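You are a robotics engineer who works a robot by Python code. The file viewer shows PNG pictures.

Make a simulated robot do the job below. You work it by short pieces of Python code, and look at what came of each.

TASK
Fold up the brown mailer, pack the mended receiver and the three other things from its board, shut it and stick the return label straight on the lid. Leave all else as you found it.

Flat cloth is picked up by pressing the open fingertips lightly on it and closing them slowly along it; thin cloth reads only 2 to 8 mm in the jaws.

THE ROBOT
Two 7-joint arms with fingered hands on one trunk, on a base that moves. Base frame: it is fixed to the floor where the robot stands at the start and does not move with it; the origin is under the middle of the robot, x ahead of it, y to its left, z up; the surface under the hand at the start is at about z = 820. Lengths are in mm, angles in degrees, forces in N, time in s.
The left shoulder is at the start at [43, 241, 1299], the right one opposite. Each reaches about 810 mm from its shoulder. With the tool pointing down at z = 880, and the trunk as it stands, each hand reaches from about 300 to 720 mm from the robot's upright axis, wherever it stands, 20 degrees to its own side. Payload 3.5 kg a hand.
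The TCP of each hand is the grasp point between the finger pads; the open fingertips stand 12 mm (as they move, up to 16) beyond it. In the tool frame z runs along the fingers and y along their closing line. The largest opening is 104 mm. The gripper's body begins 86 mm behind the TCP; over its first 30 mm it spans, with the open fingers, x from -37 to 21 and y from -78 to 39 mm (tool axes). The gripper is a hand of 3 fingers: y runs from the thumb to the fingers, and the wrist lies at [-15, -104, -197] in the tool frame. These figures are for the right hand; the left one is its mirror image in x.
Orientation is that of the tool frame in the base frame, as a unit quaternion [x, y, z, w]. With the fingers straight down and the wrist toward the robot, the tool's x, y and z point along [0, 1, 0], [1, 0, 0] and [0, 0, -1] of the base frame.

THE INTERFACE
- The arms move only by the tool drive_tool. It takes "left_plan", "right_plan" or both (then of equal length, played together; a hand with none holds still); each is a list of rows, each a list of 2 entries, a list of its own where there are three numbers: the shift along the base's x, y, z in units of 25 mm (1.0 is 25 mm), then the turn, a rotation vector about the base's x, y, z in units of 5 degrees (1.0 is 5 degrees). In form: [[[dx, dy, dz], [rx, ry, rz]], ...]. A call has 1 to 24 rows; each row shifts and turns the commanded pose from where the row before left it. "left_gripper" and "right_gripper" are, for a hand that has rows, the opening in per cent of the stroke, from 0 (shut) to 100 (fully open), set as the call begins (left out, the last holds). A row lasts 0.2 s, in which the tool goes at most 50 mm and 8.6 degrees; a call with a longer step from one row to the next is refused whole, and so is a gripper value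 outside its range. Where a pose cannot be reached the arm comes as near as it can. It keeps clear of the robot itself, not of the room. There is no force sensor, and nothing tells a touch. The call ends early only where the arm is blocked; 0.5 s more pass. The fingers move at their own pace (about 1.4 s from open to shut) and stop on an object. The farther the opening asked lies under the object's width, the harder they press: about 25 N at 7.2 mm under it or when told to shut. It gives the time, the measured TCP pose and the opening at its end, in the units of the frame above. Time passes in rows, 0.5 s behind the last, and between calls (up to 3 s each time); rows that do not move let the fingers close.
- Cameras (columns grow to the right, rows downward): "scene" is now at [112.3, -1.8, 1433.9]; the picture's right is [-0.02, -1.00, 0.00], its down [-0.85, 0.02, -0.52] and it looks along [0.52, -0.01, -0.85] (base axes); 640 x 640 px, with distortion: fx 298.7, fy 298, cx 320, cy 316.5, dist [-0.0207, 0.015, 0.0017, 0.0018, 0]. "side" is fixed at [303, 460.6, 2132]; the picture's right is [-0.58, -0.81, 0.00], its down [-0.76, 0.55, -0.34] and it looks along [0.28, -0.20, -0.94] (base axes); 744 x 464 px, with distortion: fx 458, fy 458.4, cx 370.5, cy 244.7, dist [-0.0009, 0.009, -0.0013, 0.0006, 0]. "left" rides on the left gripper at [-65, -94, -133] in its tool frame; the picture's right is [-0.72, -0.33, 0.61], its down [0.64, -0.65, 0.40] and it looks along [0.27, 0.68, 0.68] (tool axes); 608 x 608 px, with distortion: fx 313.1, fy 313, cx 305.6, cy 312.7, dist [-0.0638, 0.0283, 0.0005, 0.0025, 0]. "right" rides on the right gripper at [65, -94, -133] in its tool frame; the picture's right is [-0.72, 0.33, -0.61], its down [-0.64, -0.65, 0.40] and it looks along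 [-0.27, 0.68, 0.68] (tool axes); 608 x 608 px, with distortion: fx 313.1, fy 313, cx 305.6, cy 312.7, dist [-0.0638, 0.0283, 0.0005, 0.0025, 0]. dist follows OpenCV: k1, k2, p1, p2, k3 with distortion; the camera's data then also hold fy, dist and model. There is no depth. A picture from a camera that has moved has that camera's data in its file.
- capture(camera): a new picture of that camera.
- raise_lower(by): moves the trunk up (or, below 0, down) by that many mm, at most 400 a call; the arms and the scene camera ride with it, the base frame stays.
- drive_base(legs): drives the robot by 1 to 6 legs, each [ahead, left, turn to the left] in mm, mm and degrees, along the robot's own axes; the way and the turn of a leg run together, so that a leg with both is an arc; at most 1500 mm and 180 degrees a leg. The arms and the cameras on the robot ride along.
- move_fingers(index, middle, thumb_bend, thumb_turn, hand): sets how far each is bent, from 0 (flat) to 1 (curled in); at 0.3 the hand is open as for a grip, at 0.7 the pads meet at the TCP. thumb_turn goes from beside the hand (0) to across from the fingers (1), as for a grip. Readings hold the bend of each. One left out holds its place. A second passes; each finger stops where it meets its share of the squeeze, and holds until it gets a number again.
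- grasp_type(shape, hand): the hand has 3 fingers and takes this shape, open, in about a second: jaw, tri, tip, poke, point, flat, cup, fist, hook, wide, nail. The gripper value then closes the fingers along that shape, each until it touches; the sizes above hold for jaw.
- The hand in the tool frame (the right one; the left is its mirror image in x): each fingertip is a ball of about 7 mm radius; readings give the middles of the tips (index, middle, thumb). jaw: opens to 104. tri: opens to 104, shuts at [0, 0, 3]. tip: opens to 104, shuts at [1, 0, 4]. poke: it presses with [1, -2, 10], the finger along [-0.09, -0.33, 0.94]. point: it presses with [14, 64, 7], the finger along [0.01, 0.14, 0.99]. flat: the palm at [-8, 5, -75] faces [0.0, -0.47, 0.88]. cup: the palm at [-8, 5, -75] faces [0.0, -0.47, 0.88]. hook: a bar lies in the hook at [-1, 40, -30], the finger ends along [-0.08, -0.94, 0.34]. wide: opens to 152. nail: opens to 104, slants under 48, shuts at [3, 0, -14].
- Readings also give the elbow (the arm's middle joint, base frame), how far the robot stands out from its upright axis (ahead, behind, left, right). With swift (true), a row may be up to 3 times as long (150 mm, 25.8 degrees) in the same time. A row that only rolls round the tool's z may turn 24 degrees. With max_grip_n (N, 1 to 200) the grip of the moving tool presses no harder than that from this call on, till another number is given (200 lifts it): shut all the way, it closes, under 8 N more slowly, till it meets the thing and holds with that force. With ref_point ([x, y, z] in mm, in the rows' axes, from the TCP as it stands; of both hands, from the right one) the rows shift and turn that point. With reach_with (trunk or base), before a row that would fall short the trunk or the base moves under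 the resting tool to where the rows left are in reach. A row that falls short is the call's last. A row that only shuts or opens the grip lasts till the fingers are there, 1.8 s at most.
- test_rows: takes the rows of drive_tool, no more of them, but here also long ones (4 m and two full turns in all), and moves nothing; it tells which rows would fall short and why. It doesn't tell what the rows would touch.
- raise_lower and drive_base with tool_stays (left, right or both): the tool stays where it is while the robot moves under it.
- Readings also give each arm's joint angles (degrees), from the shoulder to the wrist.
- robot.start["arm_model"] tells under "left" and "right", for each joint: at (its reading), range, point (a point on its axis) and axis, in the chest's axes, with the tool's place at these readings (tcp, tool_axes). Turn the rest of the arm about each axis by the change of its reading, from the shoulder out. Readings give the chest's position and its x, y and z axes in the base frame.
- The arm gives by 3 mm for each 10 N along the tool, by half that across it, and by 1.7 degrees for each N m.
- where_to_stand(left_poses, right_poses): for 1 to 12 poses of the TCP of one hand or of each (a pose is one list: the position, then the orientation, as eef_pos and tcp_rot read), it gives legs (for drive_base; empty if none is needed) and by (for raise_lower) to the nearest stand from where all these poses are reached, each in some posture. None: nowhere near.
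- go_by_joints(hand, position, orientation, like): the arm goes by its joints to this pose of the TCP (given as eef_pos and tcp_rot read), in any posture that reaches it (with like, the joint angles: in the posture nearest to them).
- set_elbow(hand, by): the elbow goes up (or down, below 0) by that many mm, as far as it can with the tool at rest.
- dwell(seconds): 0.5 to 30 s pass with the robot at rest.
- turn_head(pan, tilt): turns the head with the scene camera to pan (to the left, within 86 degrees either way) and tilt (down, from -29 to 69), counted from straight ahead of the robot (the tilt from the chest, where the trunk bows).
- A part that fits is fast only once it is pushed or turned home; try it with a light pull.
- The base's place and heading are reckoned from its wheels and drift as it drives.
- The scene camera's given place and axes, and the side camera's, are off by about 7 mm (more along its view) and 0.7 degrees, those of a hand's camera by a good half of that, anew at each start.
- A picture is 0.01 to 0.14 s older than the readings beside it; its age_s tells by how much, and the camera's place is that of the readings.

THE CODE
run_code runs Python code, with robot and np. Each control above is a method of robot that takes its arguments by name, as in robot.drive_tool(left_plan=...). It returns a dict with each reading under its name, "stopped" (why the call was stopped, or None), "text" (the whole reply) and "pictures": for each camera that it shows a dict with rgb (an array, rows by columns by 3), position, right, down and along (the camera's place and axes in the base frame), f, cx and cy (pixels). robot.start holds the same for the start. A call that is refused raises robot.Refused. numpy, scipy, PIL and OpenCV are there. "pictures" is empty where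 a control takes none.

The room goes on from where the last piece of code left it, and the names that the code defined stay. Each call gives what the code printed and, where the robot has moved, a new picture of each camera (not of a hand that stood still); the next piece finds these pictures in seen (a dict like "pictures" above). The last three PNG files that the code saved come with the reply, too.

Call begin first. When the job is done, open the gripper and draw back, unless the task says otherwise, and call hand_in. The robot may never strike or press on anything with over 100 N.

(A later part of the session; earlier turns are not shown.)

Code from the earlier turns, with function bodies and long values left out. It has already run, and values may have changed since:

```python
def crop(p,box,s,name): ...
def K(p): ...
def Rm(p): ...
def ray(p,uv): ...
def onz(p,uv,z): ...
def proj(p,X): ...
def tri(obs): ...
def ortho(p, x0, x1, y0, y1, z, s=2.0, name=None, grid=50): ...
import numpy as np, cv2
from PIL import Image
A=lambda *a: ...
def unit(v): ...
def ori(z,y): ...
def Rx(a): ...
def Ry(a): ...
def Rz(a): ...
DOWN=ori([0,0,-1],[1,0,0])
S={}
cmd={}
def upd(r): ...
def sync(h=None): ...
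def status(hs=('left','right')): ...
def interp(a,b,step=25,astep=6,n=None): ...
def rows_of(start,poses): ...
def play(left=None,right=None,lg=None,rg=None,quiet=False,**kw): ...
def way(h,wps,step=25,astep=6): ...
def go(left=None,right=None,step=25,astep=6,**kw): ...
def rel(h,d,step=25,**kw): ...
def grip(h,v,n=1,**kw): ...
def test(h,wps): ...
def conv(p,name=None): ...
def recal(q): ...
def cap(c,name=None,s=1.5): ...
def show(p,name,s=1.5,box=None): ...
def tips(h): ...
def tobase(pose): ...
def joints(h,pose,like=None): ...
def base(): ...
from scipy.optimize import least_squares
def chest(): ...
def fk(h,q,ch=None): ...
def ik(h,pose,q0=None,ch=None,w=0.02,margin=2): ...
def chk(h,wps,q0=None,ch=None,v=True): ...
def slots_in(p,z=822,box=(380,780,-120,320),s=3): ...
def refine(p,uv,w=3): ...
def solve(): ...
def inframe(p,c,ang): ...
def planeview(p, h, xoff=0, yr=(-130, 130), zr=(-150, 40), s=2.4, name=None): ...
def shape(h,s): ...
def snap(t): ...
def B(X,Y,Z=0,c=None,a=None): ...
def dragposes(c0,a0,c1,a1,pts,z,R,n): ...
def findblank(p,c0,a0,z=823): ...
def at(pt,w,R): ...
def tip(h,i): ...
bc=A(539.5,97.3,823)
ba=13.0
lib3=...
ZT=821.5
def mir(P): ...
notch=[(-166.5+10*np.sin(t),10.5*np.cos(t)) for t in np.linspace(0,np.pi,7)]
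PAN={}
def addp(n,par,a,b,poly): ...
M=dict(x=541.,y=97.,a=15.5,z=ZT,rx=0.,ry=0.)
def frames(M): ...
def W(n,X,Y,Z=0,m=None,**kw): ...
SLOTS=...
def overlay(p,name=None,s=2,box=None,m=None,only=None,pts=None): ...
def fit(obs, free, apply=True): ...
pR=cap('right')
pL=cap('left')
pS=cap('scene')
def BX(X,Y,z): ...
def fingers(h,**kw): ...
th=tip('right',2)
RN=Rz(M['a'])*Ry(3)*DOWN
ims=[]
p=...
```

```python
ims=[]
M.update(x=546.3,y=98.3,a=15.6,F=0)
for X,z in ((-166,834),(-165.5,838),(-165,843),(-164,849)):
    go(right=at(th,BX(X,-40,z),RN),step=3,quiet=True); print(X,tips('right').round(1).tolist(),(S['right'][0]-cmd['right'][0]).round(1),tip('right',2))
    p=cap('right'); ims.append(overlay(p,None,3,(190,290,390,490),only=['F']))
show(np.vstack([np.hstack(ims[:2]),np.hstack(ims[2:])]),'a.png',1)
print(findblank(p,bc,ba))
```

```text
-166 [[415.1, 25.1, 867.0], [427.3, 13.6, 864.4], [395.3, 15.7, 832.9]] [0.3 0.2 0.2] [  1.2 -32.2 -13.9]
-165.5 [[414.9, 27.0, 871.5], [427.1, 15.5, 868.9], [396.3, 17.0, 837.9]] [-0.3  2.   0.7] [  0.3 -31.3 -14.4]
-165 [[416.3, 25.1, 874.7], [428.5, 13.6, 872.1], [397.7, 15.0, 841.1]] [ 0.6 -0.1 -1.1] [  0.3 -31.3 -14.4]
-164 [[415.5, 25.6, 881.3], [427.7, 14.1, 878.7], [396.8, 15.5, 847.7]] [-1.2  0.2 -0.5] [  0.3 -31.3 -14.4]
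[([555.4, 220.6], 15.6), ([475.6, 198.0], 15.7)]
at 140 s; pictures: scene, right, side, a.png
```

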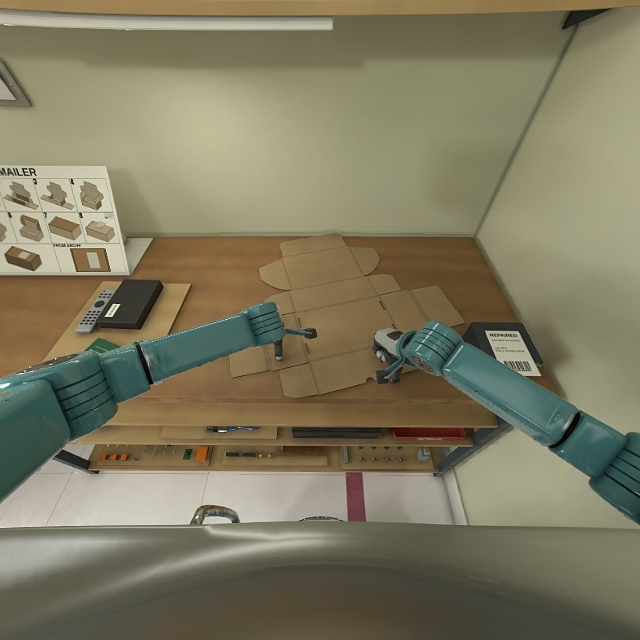

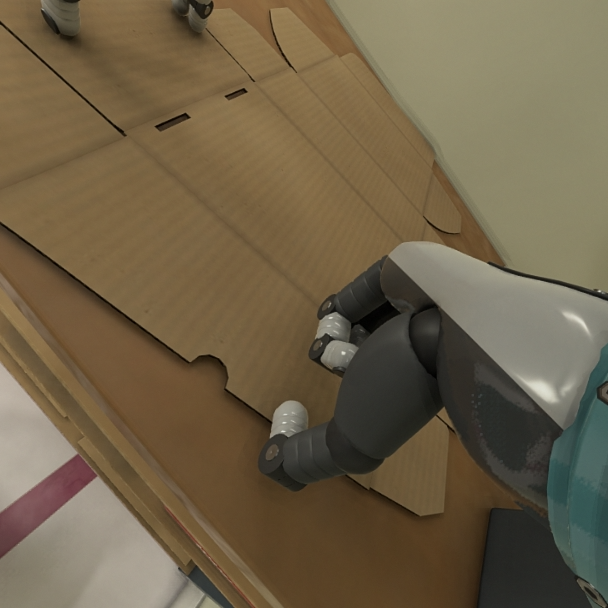

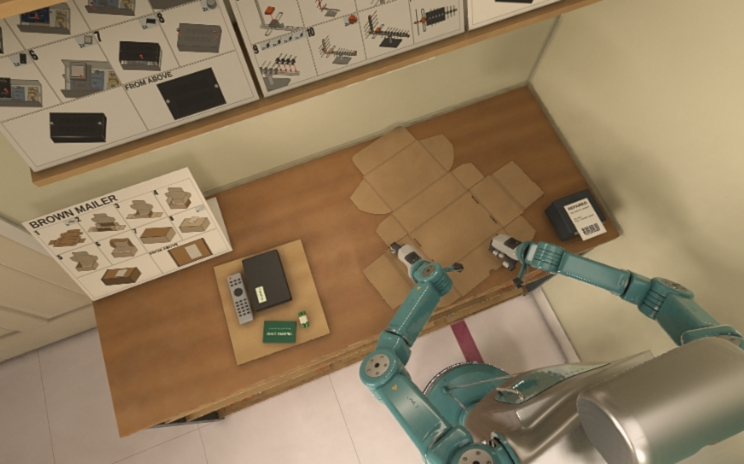

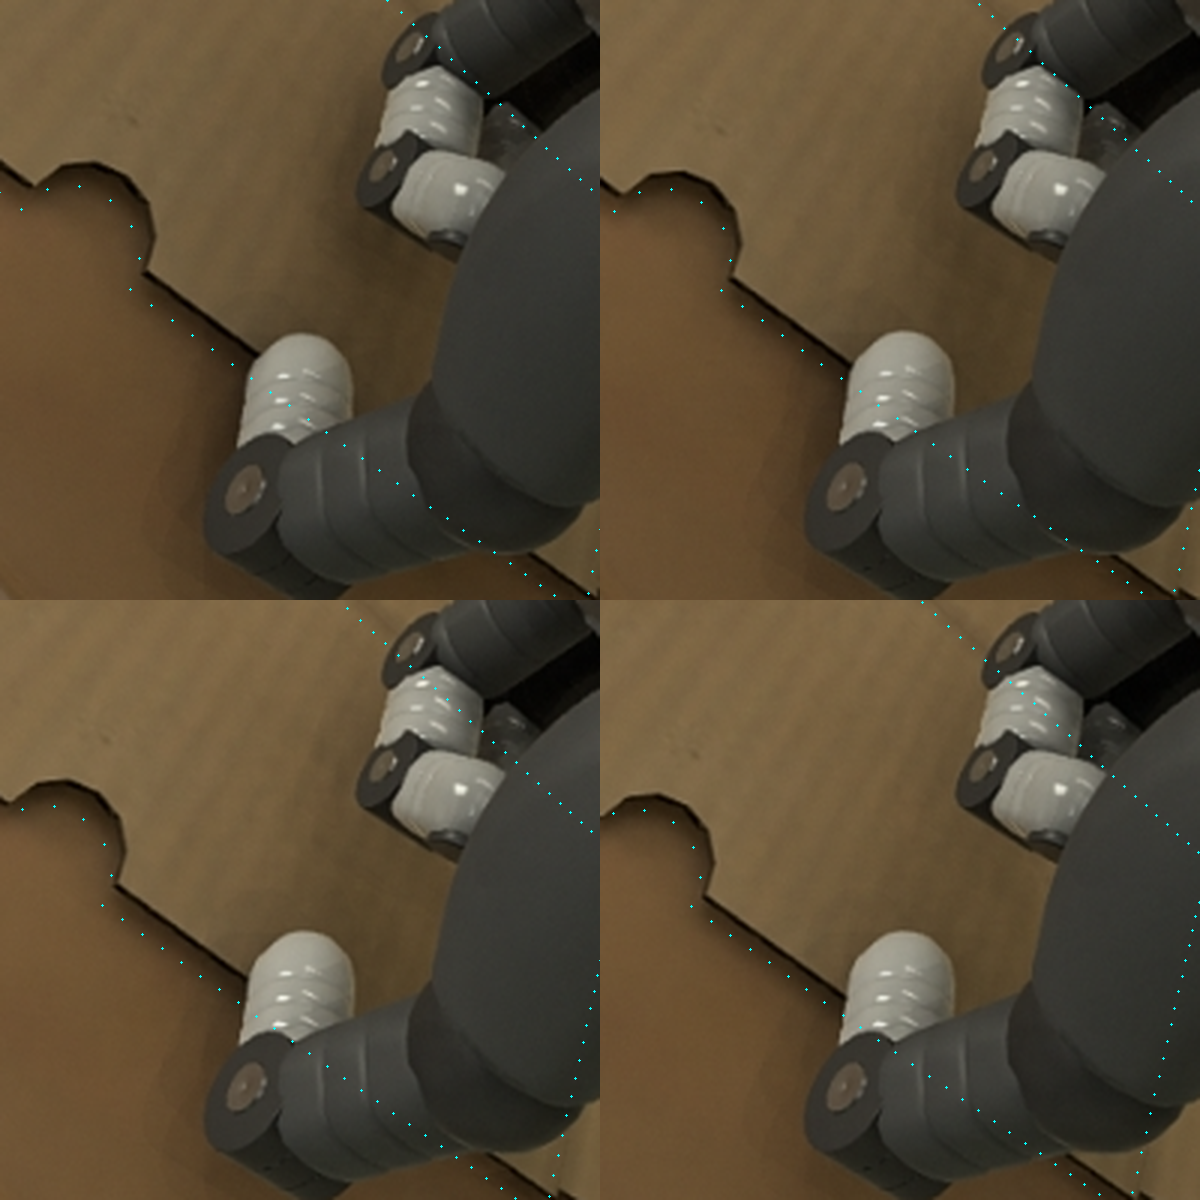

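```python
go(left=(cmd['left'][0]+A(0,0,70),None),right=(cmd['right'][0]+A(0,0,90),None),quiet=True)
shape('left','point'); shape('right','point'); upd(robot.dwell(seconds=1))
print(S['r']['left_fingertips'],S['r']['right_fingertips'])
pS=cap('scene'); pL=cap('left'); pR=cap('right')
print(findblank(pL,bc,ba),findblank(pR,bc,ba),findblank(pS,bc,ba))
RPt=Ry(-18)*DOWN
tl,tr=tip('left',0),tip('right',0)
chk('left',[at(tl,BX(92,205,827),RPt),at(tl,A(425+86,380,827),RPt)]); chk('right',[at(tr,BX(92,-205,827),RPt),at(tr,A(425+86,-20,827),RPt)])
overlay(pS,'b.png',4,(210,220,490,420))
```

```text
point [[-13.4, 65.1, -0.4], [10.1, -8.6, -55.0], [-19.0, 34.5, -27.0]] [0.27, 0.98, 0.97, 0.58] 0.0
point [[13.9, 63.6, -0.4], [-9.7, -8.7, -52.4], [17.7, 32.5, -27.3]] [0.28, 0.96, 1.0, 0.64] 95.9
[[-13.9, 61.7, 0.2], [10.3, -7.6, -57.7], [-16.7, 31.6, -26.8]] [[13.5, 63.1, 0.0], [-10.7, -7.4, -56.9], [18.7, 31.0, -26.8]]
[([557.2, 225.2], 15.4), ([477.0, 202.9], 15.6), ([413.4, 300.8], -76.0)] [([668.6, 54.2], 5.7), ([553.6, 39.1], -5.7), ([557.2, 223.0], 15.6), ([477.2, 200.5], 15.7)] [([624.2, 2.8], -5.2), ([559.2, 223.6], 16.2), ([477.9, 200.5], 16.1)]
left [521. 334. 808.] ep 0 er 0 [45, 29, -80, 75, -13, -45, 89] elb [ 185.  525. 1092.] wr [361. 349. 963.]
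left [452. 394. 808.] ep 0 er 0 [38, 44, -80, 92, -19, -47, 95] elb [ 135.  593. 1104.] wr [292. 409. 963.]
right [630. -88. 808.] ep 0 er 0 [47, 14, -43, 32, 5, -14, 41] elb [ 224. -129. 1094.] wr [ 470. -103.  963.]
right [451. -34. 808.] ep 0 er 0 [9, 25, -35, 93, -19, -42, 56] elb [  57. -191. 1022.] wr [291. -49. 963.]
at 148 s; pictures: scene, right, left, side, b.png
```

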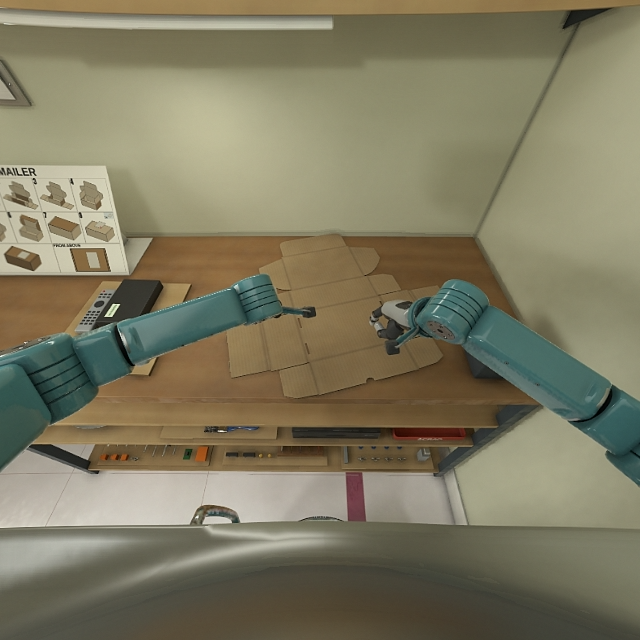

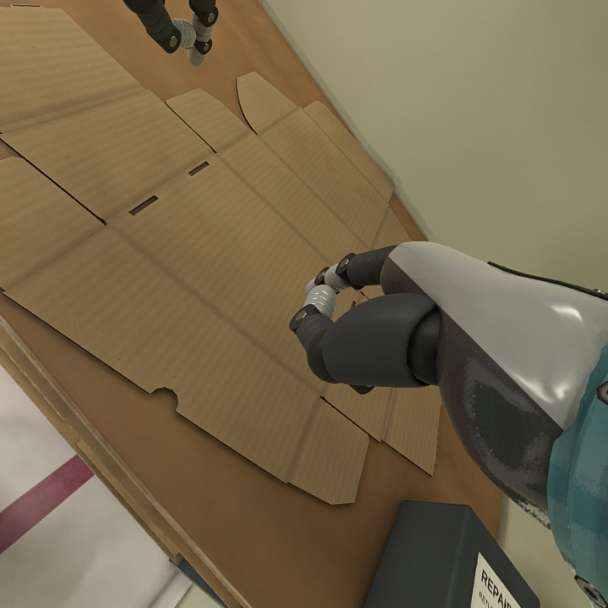

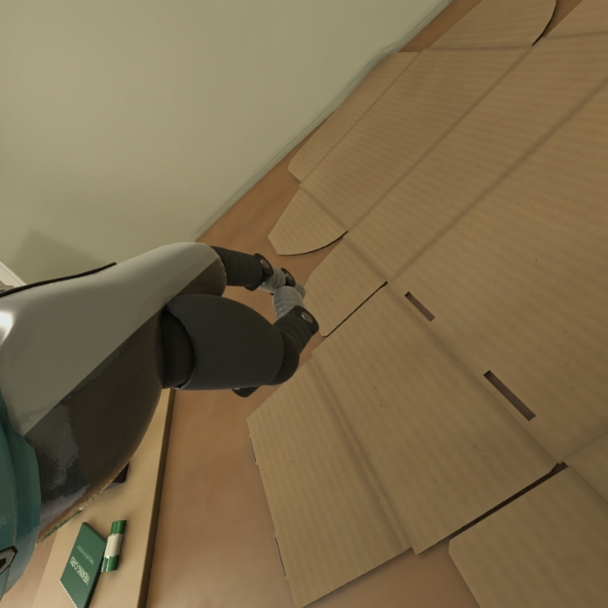

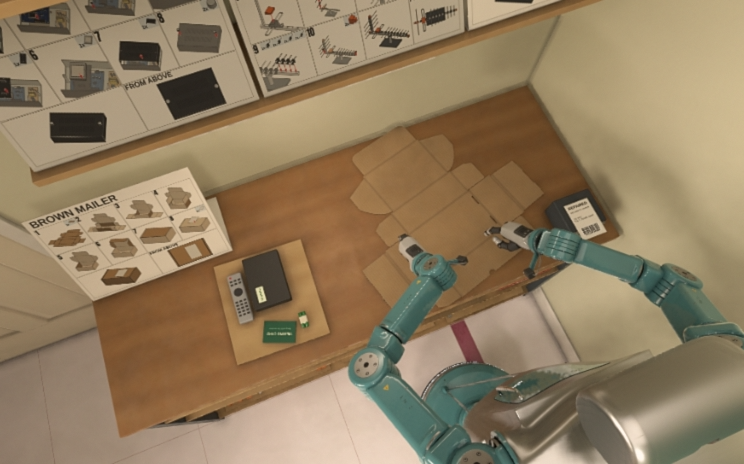

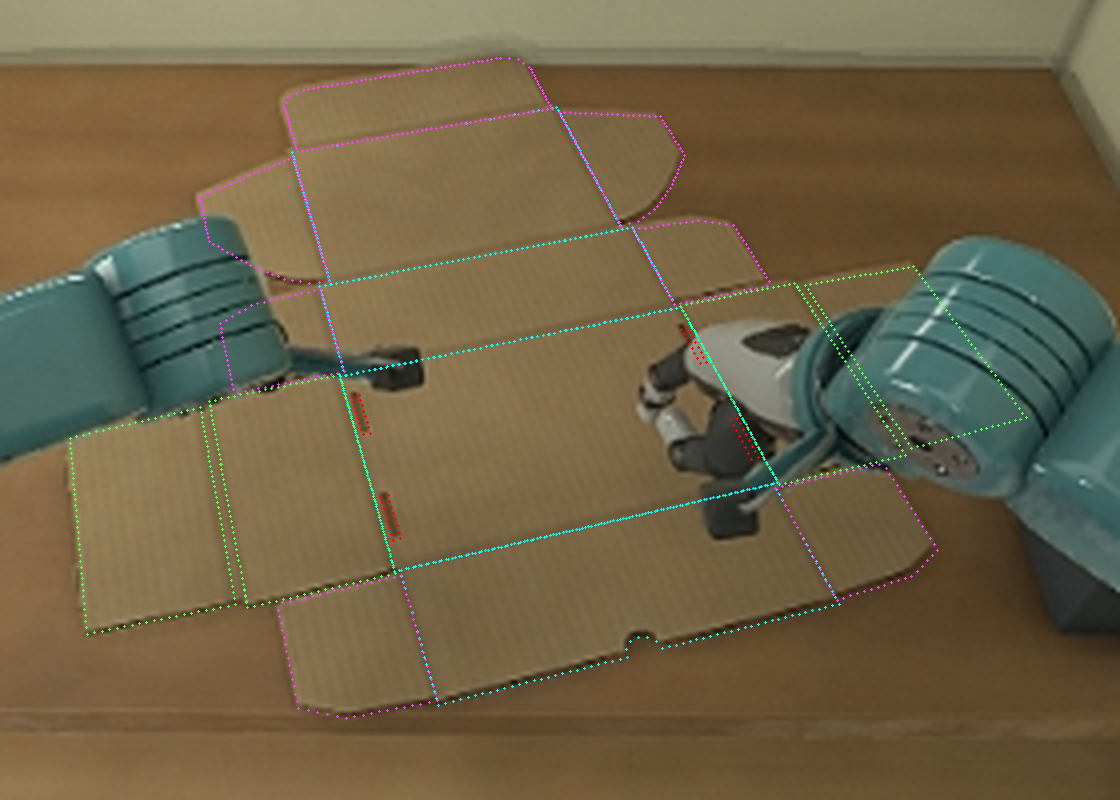

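```python
M.update(x=548.8,y=100.3,a=15.6,F=2.5)
go(left=[at(tl,BX(93,206,880),RPt),at(tl,BX(93,206,838),RPt)],right=[at(tr,BX(93,-206,890),RPt),at(tr,BX(93,-206,838),RPt)],step=25)
go(left=at(tl,BX(93,206,826.5),RPt),right=at(tr,BX(93,-206,826.5),RPt),step=4)
print(tips('left').round(1),tips('right').round(1))
def cdrag(c0,a0,c1,a1,n,X=85.5,Y=201,z=826.5):
    L_=[];R_=[]
    for t in np.arange(1,n+1)/n:
        c=A(c0)*(1-t)+A(c1)*t;a=a0*(1-t)+a1*t
        L_.append(at(tl,B(X,Y,z,c,a),RPt));R_.append(at(tr,B(X,-Y,z,c,a),RPt))
    return L_,R_
c0=(M['x'],M['y']); c1=(530,165)
L0,R0=cdrag(c0,15.6,c0,15.6,2); L1,R1_=cdrag(c0,15.6,c1,12,9)
play(left=L0+L1,right=R0+R1_)
M.update(x=530,y=165,a=12); pS=cap('scene'); overlay(pS,'b.png',4,(180,220,490,440))
```

```text
left p [526.8 336.1 819.1] z [ 0.31  0.01 -0.95] y [0.95 0.   0.31] err [ 2.6 -1.5 -0. ] [ 0.4 -0.1  0.2] w 96.1 point q [46, 29, -79, 76, -11, -46, 87] elb [ 190.  529. 1096.]
right p [633.5 -85.2 818.8] z [ 0.31  0.   -0.95] y [0.95 0.   0.31] err [-0.2  1.4  0.3] [0.2 0.2 0.2] w 0.0 point q [46, 14, -41, 34, 8, -16, 36] elb [ 223. -131. 1096.]
left p [525.2 336.7 808.8] z [ 0.31  0.01 -0.95] y [0.95 0.   0.31] err [ 1.  -0.9  1.2] [ 0.3 -0.1  0.1] w 96.1 point q [44, 28, -79, 74, -13, -44, 89] elb [ 188.  520. 1091.]
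right p [635.2 -84.9 807.5] z [ 0.31  0.01 -0.95] y [0.95 0.   0.31] err [1.4 1.7 0.5] [ 0.3 -0.1  0.3] w 0.0 point q [48, 11, -41, 27, 7, -12, 36] elb [ 234. -116. 1103.]
[[583.9 322.9 827.7]
 [500.  346.7 861.3]
 [546.9 319.9 844. ]] [[695.1 -71.2 827.2]
 [610.6 -96.  859.2]
 [656.3 -66.3 842.7]]
left p [514.9 392.  806.6] z [ 0.31  0.01 -0.95] y [0.95 0.   0.31] err [ 1.8 -1.3 -1. ] [ 0.4 -0.1  0.2] w 0.0 point q [43, 36, -78, 78, -14, -40, 91] elb [ 170.  560. 1102.]
right p [596.6 -27.4 807.8] z [ 0.31  0.   -0.95] y [0.95 0.   0.31] err [ 1.2 -0.   0.8] [ 0.2 -0.   0.1] w 0.0 point q [36, 12, -35, 52, -10, -27, 46] elb [ 181. -119. 1056.]
at 155 s; pictures: scene, right, left, side, b.png
```

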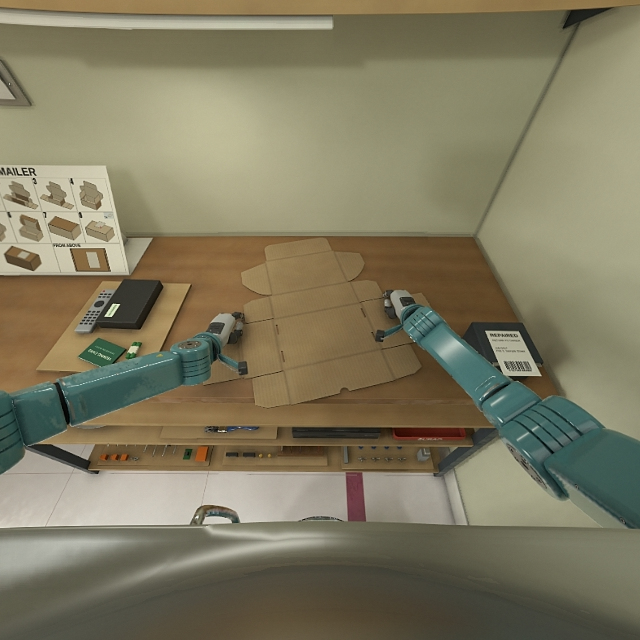

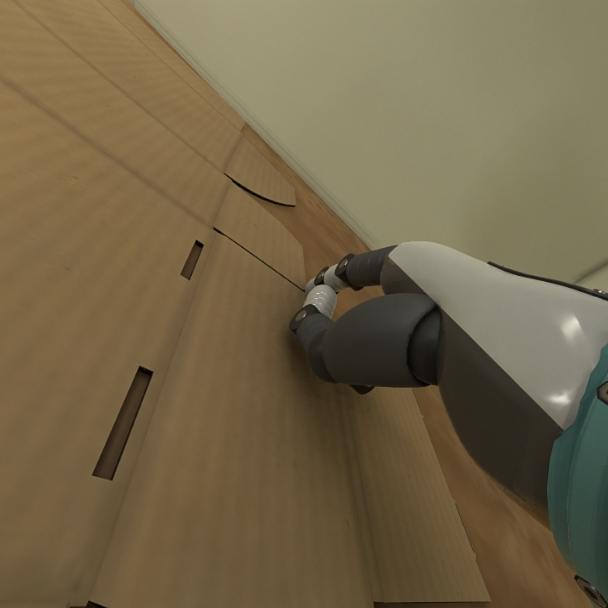

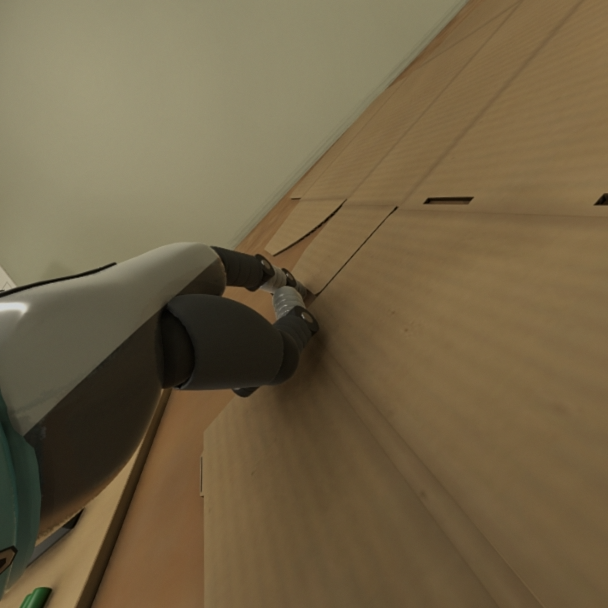

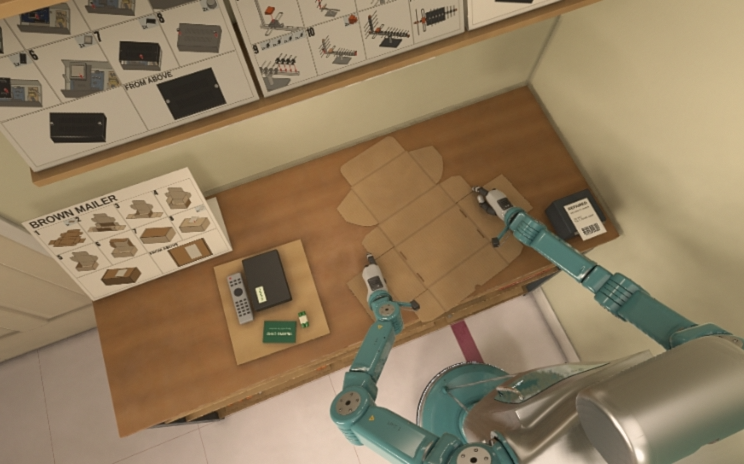

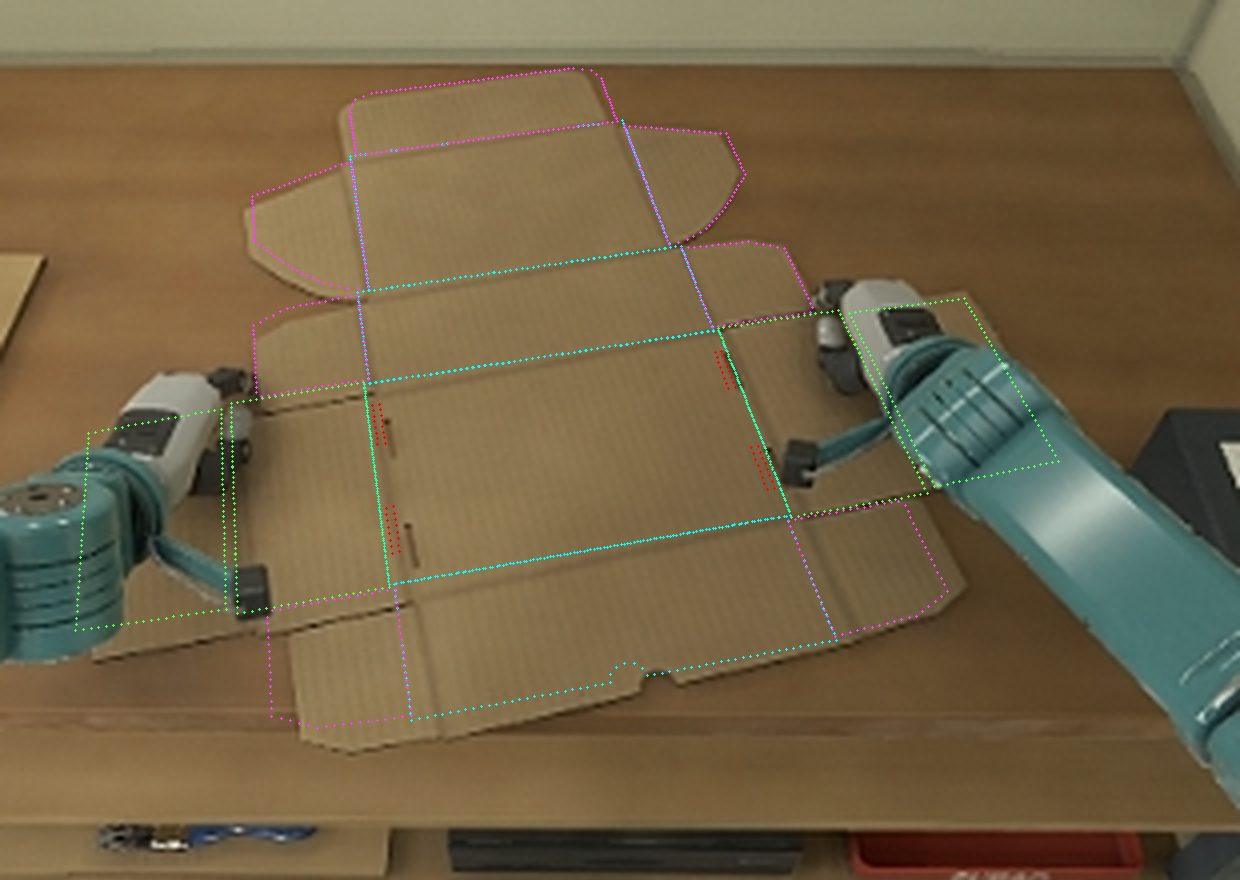

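```python
L1,R1_=cdrag((530,165),12,(500,172),3,6); L2,R2=cdrag((500,172),3,(425,180),0,10)
play(left=L1+L2,right=R1_+R2)
M.update(x=425,y=180,a=0); pS=cap('scene'); overlay(pS,'b.png',4,(170,240,480,460))
pL=cap('left');pR=cap('right'); print(findblank(pL,(425,180),0),findblank(pR,(425,180),0),findblank(pS,(425,180),0))
```

```text
left p [454.8 393.7 806.4] z [ 0.31  0.01 -0.95] y [0.95 0.   0.31] err [ 3.1 -1.2 -1.2] [ 0.4 -0.3  0.1] w 0.0 point q [36, 43, -77, 91, -19, -46, 93] elb [ 132.  590. 1097.]
right p [451.4 -34.5 808.4] z [ 0.31  0.   -0.95] y [0.95 0.   0.31] err [0.9 0.  1.4] [ 0.  -0.   0.2] w 0.0 point q [7, 23, -32, 93, -18, -40, 51] elb [  49. -182. 1016.]
[([566.5, 388.3], 17.5), ([465.3, 298.6], -0.7)] [([565.0, -27.9], -16.4), ([538.2, -25.2], -17.8), ([467.8, 62.3], -0.6), ([387.6, 63.3], 0.4)] [([506.8, 312.4], 89.1), ([468.0, 294.2], -2.6), ([466.7, 61.2], -0.5), ([382.2, 61.9], -0.5), ([345.8, 316.4], -90.0), ([343.2, 41.2], 89.3)]
at 158 s; pictures: scene, right, left, side, b.png
```

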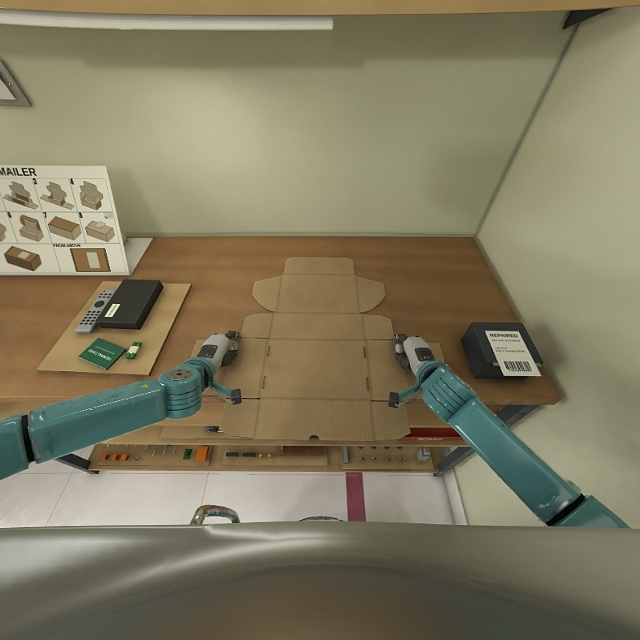

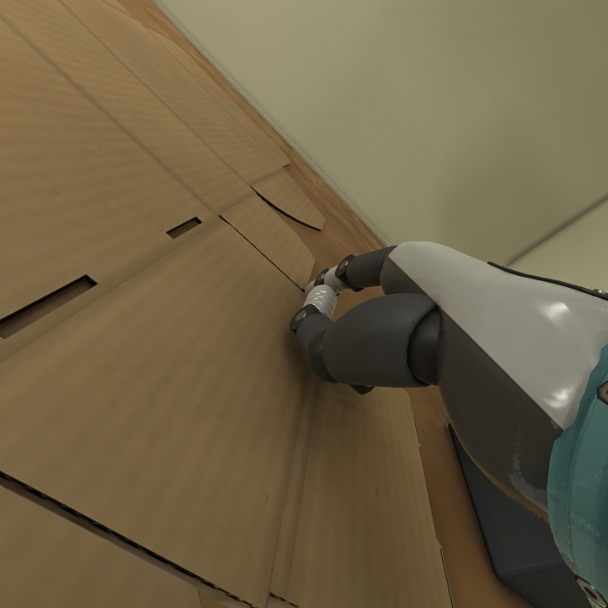

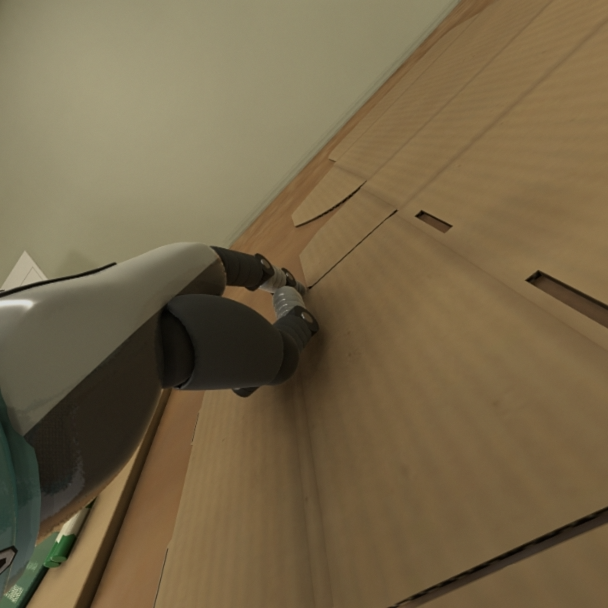

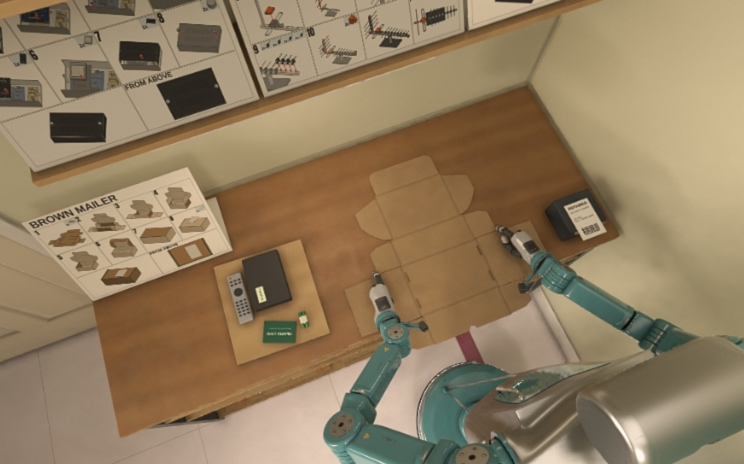

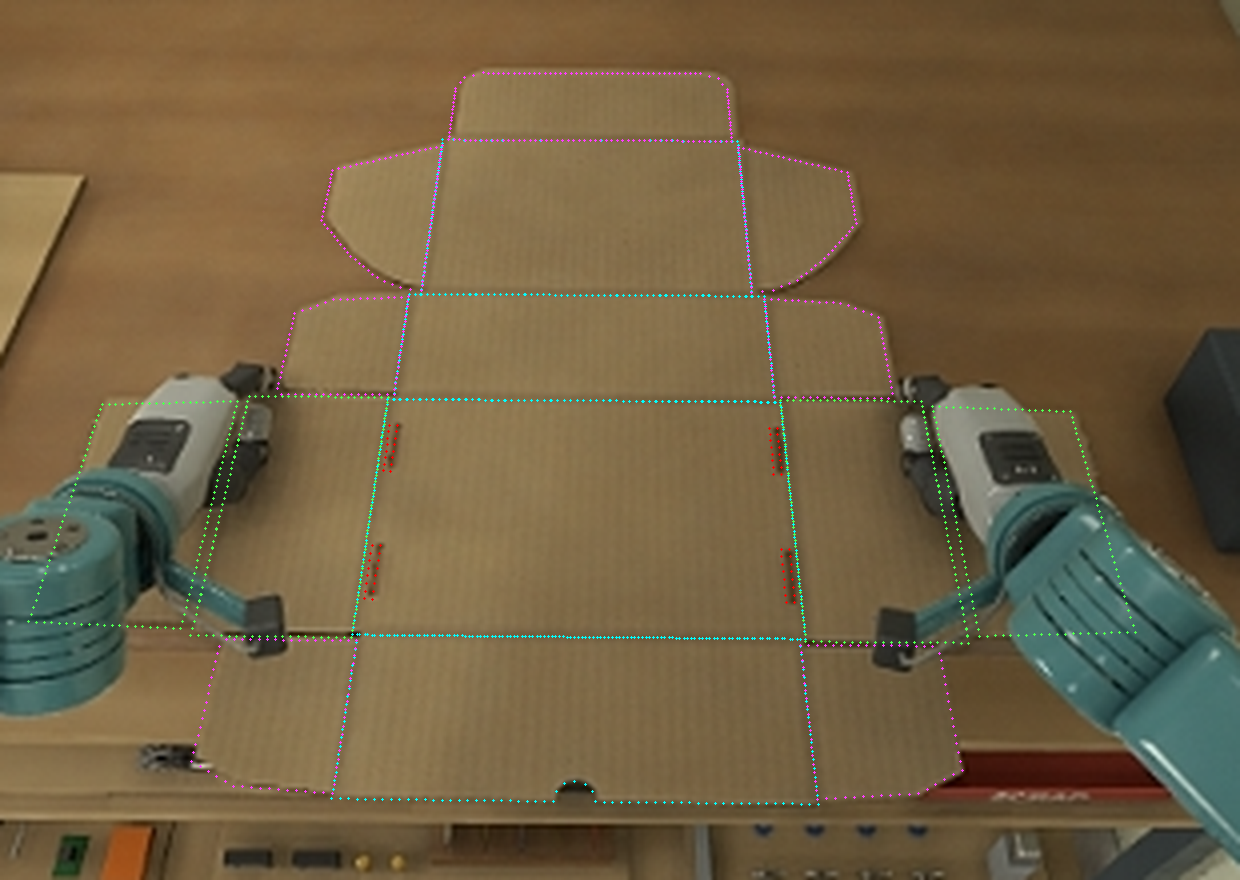

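```python
go(left=(cmd['left'][0]+A(4,4,130),None),right=(cmd['right'][0]+A(4,-4,130),None),quiet=True)
r=upd(robot.drive_base(legs=[[-100,18,0]])); sync(); print(base()); status()
upd(robot.turn_head(pan=0,tilt=46))
pS=cap('scene');pL=cap('left');pR=cap('right'); print(findblank(pL,(425,180),0),findblank(pR,(425,180),0),findblank(pS,(425,180),0))
overlay(pS,'b.png',4,(170,210,480,430))
```

```text
[-142.75469041  174.31075229    0.7       ]
left p [355.7 417.  935.2] z [ 0.31  0.01 -0.95] y [0.95 0.   0.31] err [0. 0. 0.] [0. 0. 0.] w 95.7 point q [47, 54, -76, 114, 0, -59, 81] elb [  38.  653. 1162.]
right p [356.8 -18.3 937.3] z [ 0.31  0.   -0.95] y [0.95 0.   0.31] err [0. 0. 0.] [0. 0. 0.] w 0.0 point q [13, 30, -30, 116, -3, -63, 43] elb [ -25. -198. 1041.]
[([465.7, 295.2], -0.7), ([382.6, 296.5], -0.8)] [([466.6, 61.5], -1.0), ([383.3, 62.7], -1.1)] [([465.1, 61.5], 0.2), ([383.3, 62.2], -0.5)]
at 163 s; pictures: scene, right, left, side, b.png
```

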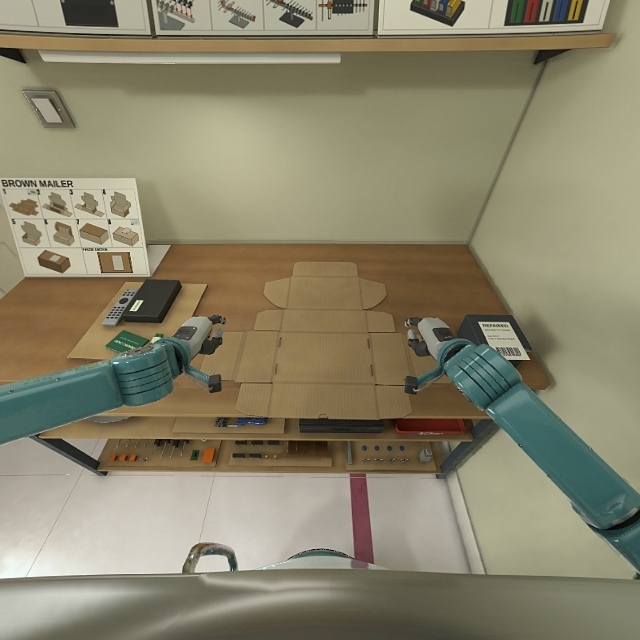

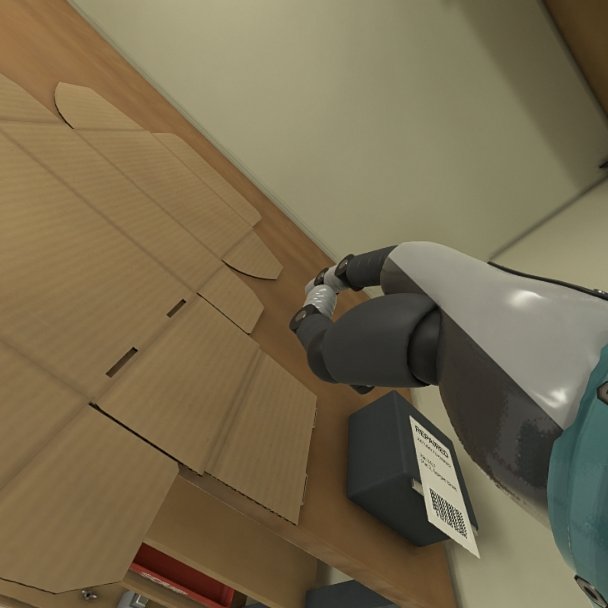

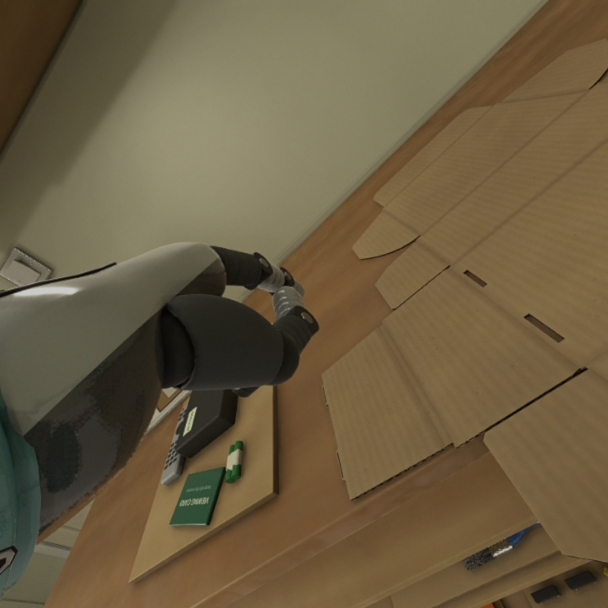

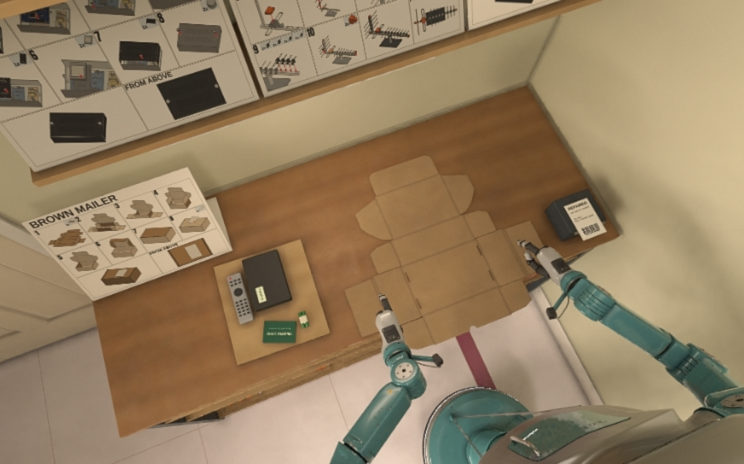

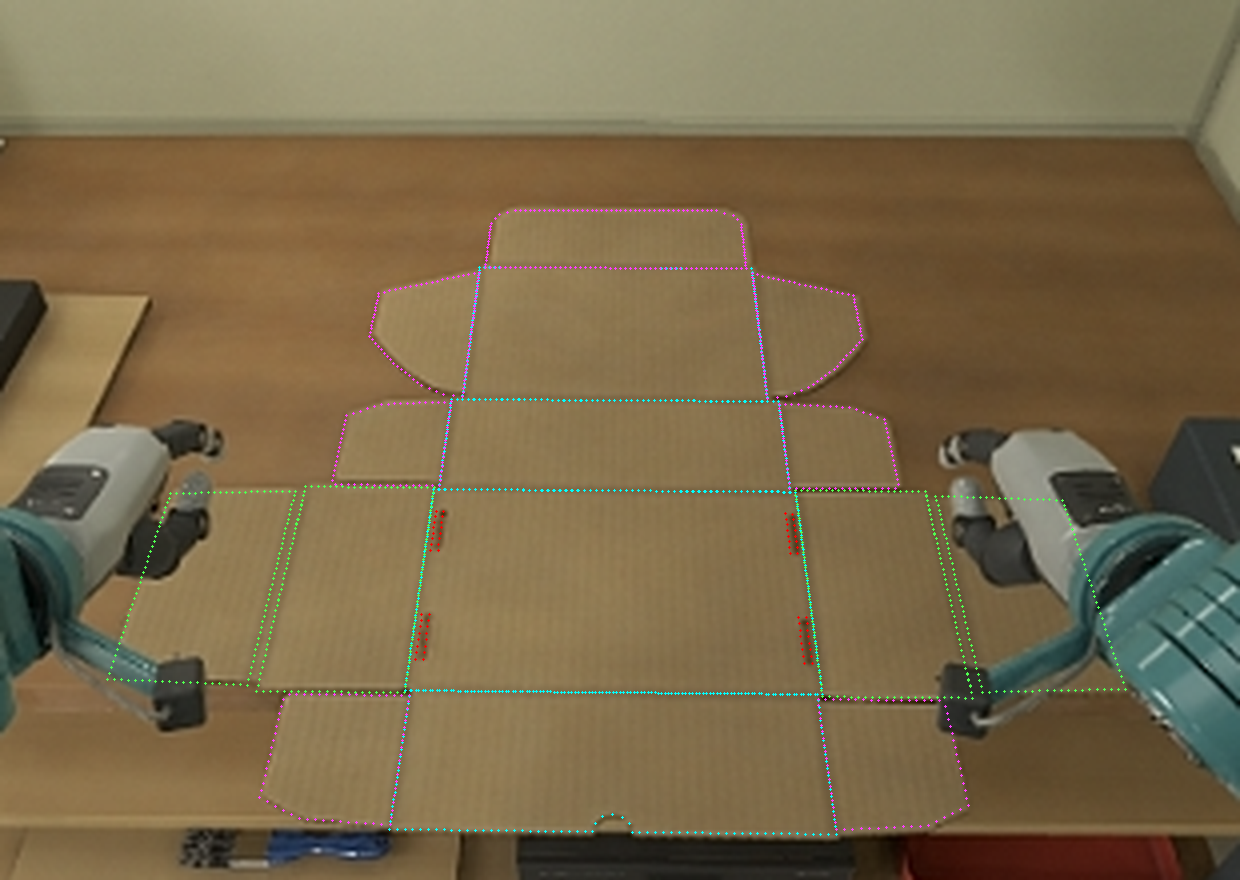

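```python
lib4=r'''
from matplotlib.path import Path as MPath
'''
lib4=r'''
def two(a,b,l1,l2,side):
    d=b-a;L=np.linalg.norm(d);L2=min(L,l1+l2-1e-3);u=d/L
    n=np.cross([1,0,0],u);n=n/np.linalg.norm(n)*side
    x=(l1*l1-l2*l2+L2*L2)/(2*L2);return a+u*x*L/L2+n*np.sqrt(max(l1*l1-x*x,0))
def handpts(h,T=None):
    T=A(S['r'][h+'_fingertips'] if T is None else T).copy()
    if h=='left': T[:,0]*=-1
    out=[]
    def cap_(a,b,r0,r1,lab):
        n=max(2,int(np.linalg.norm(A(b)-A(a))/8)+1)
        for t in np.linspace(0,1,n): out.append((A(a)*(1-t)+A(b)*t,r0*(1-t)+r1*t,lab))
    for i,(x,nm) in enumerate(((10,'index'),(-12,'middle'))):
        k=A(x,30+3*i,-79+3*i); m=two(k,T[i],45,43,-1)
        cap_(k,m,9.5,8.5,nm+'P'); cap_(m,T[i],8.5,7,nm)
    k=A(4,-24,-88)
    if T[2][0]<25:
        m=two(k,T[2],66 if np.linalg.norm(T[2]-k)>60 else 58,30,1)
    else: m=(k+T[2])/2
    cap_(k,k+(m-k)*.45,16,13,'thumbB'); cap_(k+(m-k)*.45,m,10,9,'thumbP'); cap_(m,T[2],9,7,'thumb')
    for x in (8,-12): cap_((x,25,-84),(x-5,-45,-125),14,19,'palm')
    cap_((-15,-60,-140),(-15,-75,-158),34,38,'flange'); out.append((A(-15,-104,-197),52,'wrist'))
    out.append((A(68,-100,-139),22,'cam')); cap_((60,-100,-145),(10,-85,-160),9,9,'cam')
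    P=np.array([o[0] for o in out]); 
    if h=='left': P[:,0]*=-1
    return P,np.array([o[1] for o in out]),[o[2] for o in out]
def polydist(P,poly):
    c=poly[:,:2].astype(np.float32)
    d=np.array([-cv2.pointPolygonTest(c,(float(p[0]),float(p[1])),True) for p in P])
    return np.hypot(np.maximum(d,0),P[:,2])
def clear(h,pose,m=None,T=None,thr=8,skip=()):
    m=M if m is None else m; P,r,lab=handpts(h,T); P=pose[0]+pose[1].apply(P); F=frames(m); res={}
    for n,pp in PAN.items():
        if n in skip: continue
        R,t=F[n]; d=polydist((P-t)@R,pp['poly'])-r-1.4
        for i in np.nonzero(d<thr)[0]:
            k=n+':'+lab[i]; res[k]=min(res.get(k,99),round(float(d[i])))
    def boxd(lo,hi,nm):
        d=np.linalg.norm(np.maximum(np.maximum(A(lo)-P,P-A(hi)),0),axis=1)-r
        for i in np.nonzero(d<thr)[0]:
            k=nm+':'+lab[i]; res[k]=min(res.get(k,99),round(float(d[i])))
    for nm,(lo,hi) in OBST.items(): boxd(lo,hi,nm)
    return res
OBST={'table':((346,-360,790),(945,1150,820)),'disp':((365,-300,820),(520,-183,925)),'board':((400,550,820),(712,835,828)),'recv':((530,635,820),(700,750,862)),'wall':((-500,-500,0),(1000,-365,2000))}
def hh(pl,pr,Tl=None,Tr=None):
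    P,r,l=handpts('left',Tl); Q,s,k=handpts('right',Tr)
    P=pl[0]+pl[1].apply(P); Q=pr[0]+pr[1].apply(Q)
    d=np.linalg.norm(P[:,None]-Q[None],axis=2)-r[:,None]-s[None]; i,j=np.unravel_index(d.argmin(),d.shape)
    return round(float(d[i,j])),l[i],k[j]
def mm(**kw):
    m=dict(M); m.update(kw); return m
'''
open('lib4.py','w').write(lib4); exec(lib4)
M.update(x=424.6,y=179,a=-0.5)
shape('right','nail'); grip('right',45,n=4,quiet=True); fingers('right',index=0.0,middle=0.0); fingers('right',index=0.0,middle=0.0)
th=tip('right',2); tl=tip('left',0)
RLh=Rz(-65)*Ry(-10)*DOWN
holdL=at(tl,BX(40,55,828.5),RLh); chk('left',holdL)
def Fpose(ang,Y=-45,rad=72,off=9.5):
    tilt=np.interp(ang,[0,60,130],[28,25,0])
    return at(th,W('F',-78.5-rad,Y,-off,F=ang),Ry(-tilt)*DOWN)
for a in (0,20,45,70,90,110,130):
    print(a,clear('right',Fpose(a),mm(F=a)),clear('left',holdL,mm(F=a)),hh(holdL,Fpose(a)))
chk('right',[Fpose(a) for a in (0,45,90,130)]);
```

```text
nail [[1.0, 57.9, 2.7], [-9.0, -3.5, -48.9], [1.8, -54.0, 3.3]] [0.3, 0.94, 0.34, 0.97] 98.9
[[8.7, 59.7, -9.0], [-10.7, 11.8, -19.8], [1.5, -30.8, -14.1]] [0.34, 0.76, 0.39, 1.0]
[[10.7, 88.4, -17.4], [-9.9, 52.3, -2.3], [1.5, -30.8, -14.1]] [0.09, 0.36, 0.39, 1.0]
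left [450. 295. 818.] ep 5 er 1 [59, 4, -49, 12, 102, -50, -92] elb [ 158.  423. 1142.] wr [398. 424. 998.]
0 {'F:thumbP': 3, 'F:thumb': -1} {'base:index': -1, 'table:index': 2} (115, 'index', 'index')
20 {'F:thumbP': 7, 'F:thumb': 1} {'base:index': -1, 'table:index': 2} (118, 'indexP', 'index')
45 {'F:thumb': 1} {'base:index': -1, 'table:index': 2} (117, 'indexP', 'index')
70 {'F:thumb': 1} {'base:index': -1, 'table:index': 2} (112, 'indexP', 'index')
90 {'F:thumb': 1} {'base:index': -1, 'table:index': 2} (103, 'indexP', 'index')
110 {'F:thumb': 1} {'base:index': -1, 'table:index': 2} (98, 'indexP', 'index')
130 {'F:thumb': 1} {'base:index': -1, 'table:index': 2} (97, 'index', 'index')
right [308. 134. 814.] ep 0 er 0 [8, 10, -51, 88, -54, -51, 78] elb [ -55.  -89. 1000.] wr [123. 119. 939.]
right [322. 134. 866.] ep 0 er 0 [11, 11, -50, 99, -41, -59, 65] elb [ -38.  -96. 1004.] wr [142. 119. 999.]
right [370. 133. 887.] ep 0 er 0 [23, 8, -45, 94, -19, -67, 51] elb [  24.  -80. 1021.] wr [ 220.  118. 1053.]
right [416. 133. 869.] ep 0 er 0 [36, 2, -40, 73, -2, -69, 41] elb [  85.  -48. 1056.] wr [ 311.  118. 1066.]
at 168 s; pictures: scene, right, side
```

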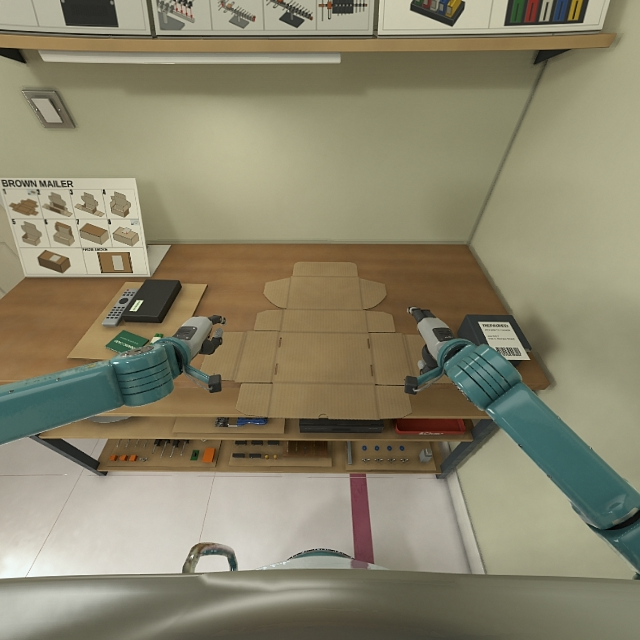

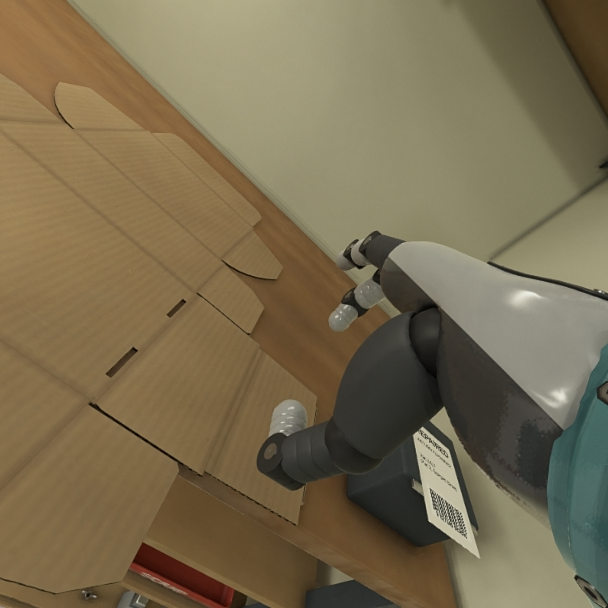

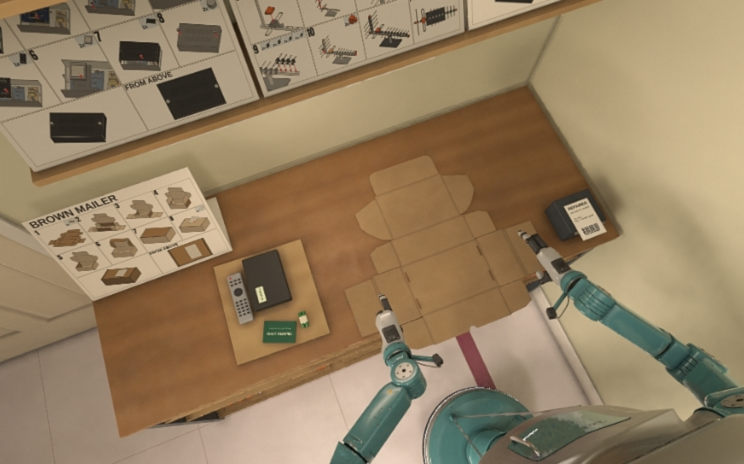

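```python
r=upd(robot.raise_lower(by=-100,tool_stays='both')); status(); sync(); print(chest()); print(r['text'][-400:])
fingers('right',index=0.0,middle=0.0)
chk('left',holdL); chk('right',[Fpose(a) for a in (0,45,90,130)]);
pS=cap('scene');pL=cap('left');pR=cap('right'); print(findblank(pL,(425,180),0),findblank(pR,(425,180),0),findblank(pS,(425,180),0))
```

```text
left p [355.8 416.5 935.2] z [ 0.31  0.   -0.95] y [0.95 0.   0.31] err [ 0.  -0.5  0. ] [-0.1 -0.2 -0.2] w 95.7 point q [58, 61, -70, 131, 14, -71, 75] elb [  55.  676. 1099.]
right p [355.3 -18.8 937.7] z [ 0.31  0.   -0.95] y [0.95 0.   0.31] err [-1.4 -0.5  0.4] [0. 0. 0.] w 113.0 fingers q [23, 32, -26, 132, 5, -83, 40] elb [  26. -208.  954.]
(array([ -94.69294738,  180.74494659, 1204.4       ]), array([[ 0.99156733, -0.0128779 ,  0.12908177],
       [ 0.01277642,  0.99988656,  0.0016576 ],
       [-0.1291    ,  0.        ,  0.9916    ]]))
.8, -14.1]]
right_joint angles: [22.8, 31.8, -25.8, 131.9, 4.9, -83.3, 39.6]
right_elbow: [-25.2, -208.2, 953.6]
trunk travel left (down, up): [-295.0, 459.0]
robot x, y, heading: [-97.1, 203.6, -13.2]
stands out: [597.0, 240.0, 557.0, 461.0]
chest position: [-48.5, 198.2, 1204.4]
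chest axes: [[0.9656, -0.2258, -0.1291], [0.2277, 0.9737, 0.0], [0.1257, -0.0294, 0.9916]]
head pan, tilt: [0.1, 46.0]
[[12.3, 95.2, -23.9], [-10.6, 106.3, -18.8], [1.5, -30.8, -14.1]] [0.0, 0.0, 0.39, 1.0]
left [450. 295. 818.] ep 0 er 0 [53, 21, -44, 62, 79, -57, -53] elb [ 142.  516. 1016.] wr [406. 425. 995.]
right [308. 134. 814.] ep 0 er 0 [12, 15, -54, 112, -43, -67, 63] elb [ -31. -113.  906.] wr [123. 119. 939.]
right [322. 134. 866.] ep 0 er 0 [17, 13, -51, 119, -34, -76, 53] elb [  -4. -103.  910.] wr [142. 119. 999.]
right [370. 133. 887.] ep 0 er 0 [29, 7, -43, 112, -16, -86, 43] elb [ 59. -75. 929.] wr [ 220.  118. 1053.]
right [416. 133. 869.] ep 0 er 0 [40, 0, -35, 92, -3, -88, 35] elb [109. -43. 959.] wr [ 311.  118. 1066.]
[([617.9, 339.1], 49.1), ([465.5, 295.2], -0.8), ([382.6, 296.5], -0.7)] [([466.5, 61.5], -0.8), ([383.1, 62.8], -0.9)] [([468.1, 294.0], -1.4), ([466.5, 61.8], -0.7), ([381.8, 62.3], -1.0)]
at 171 s; pictures: scene, right, side
```

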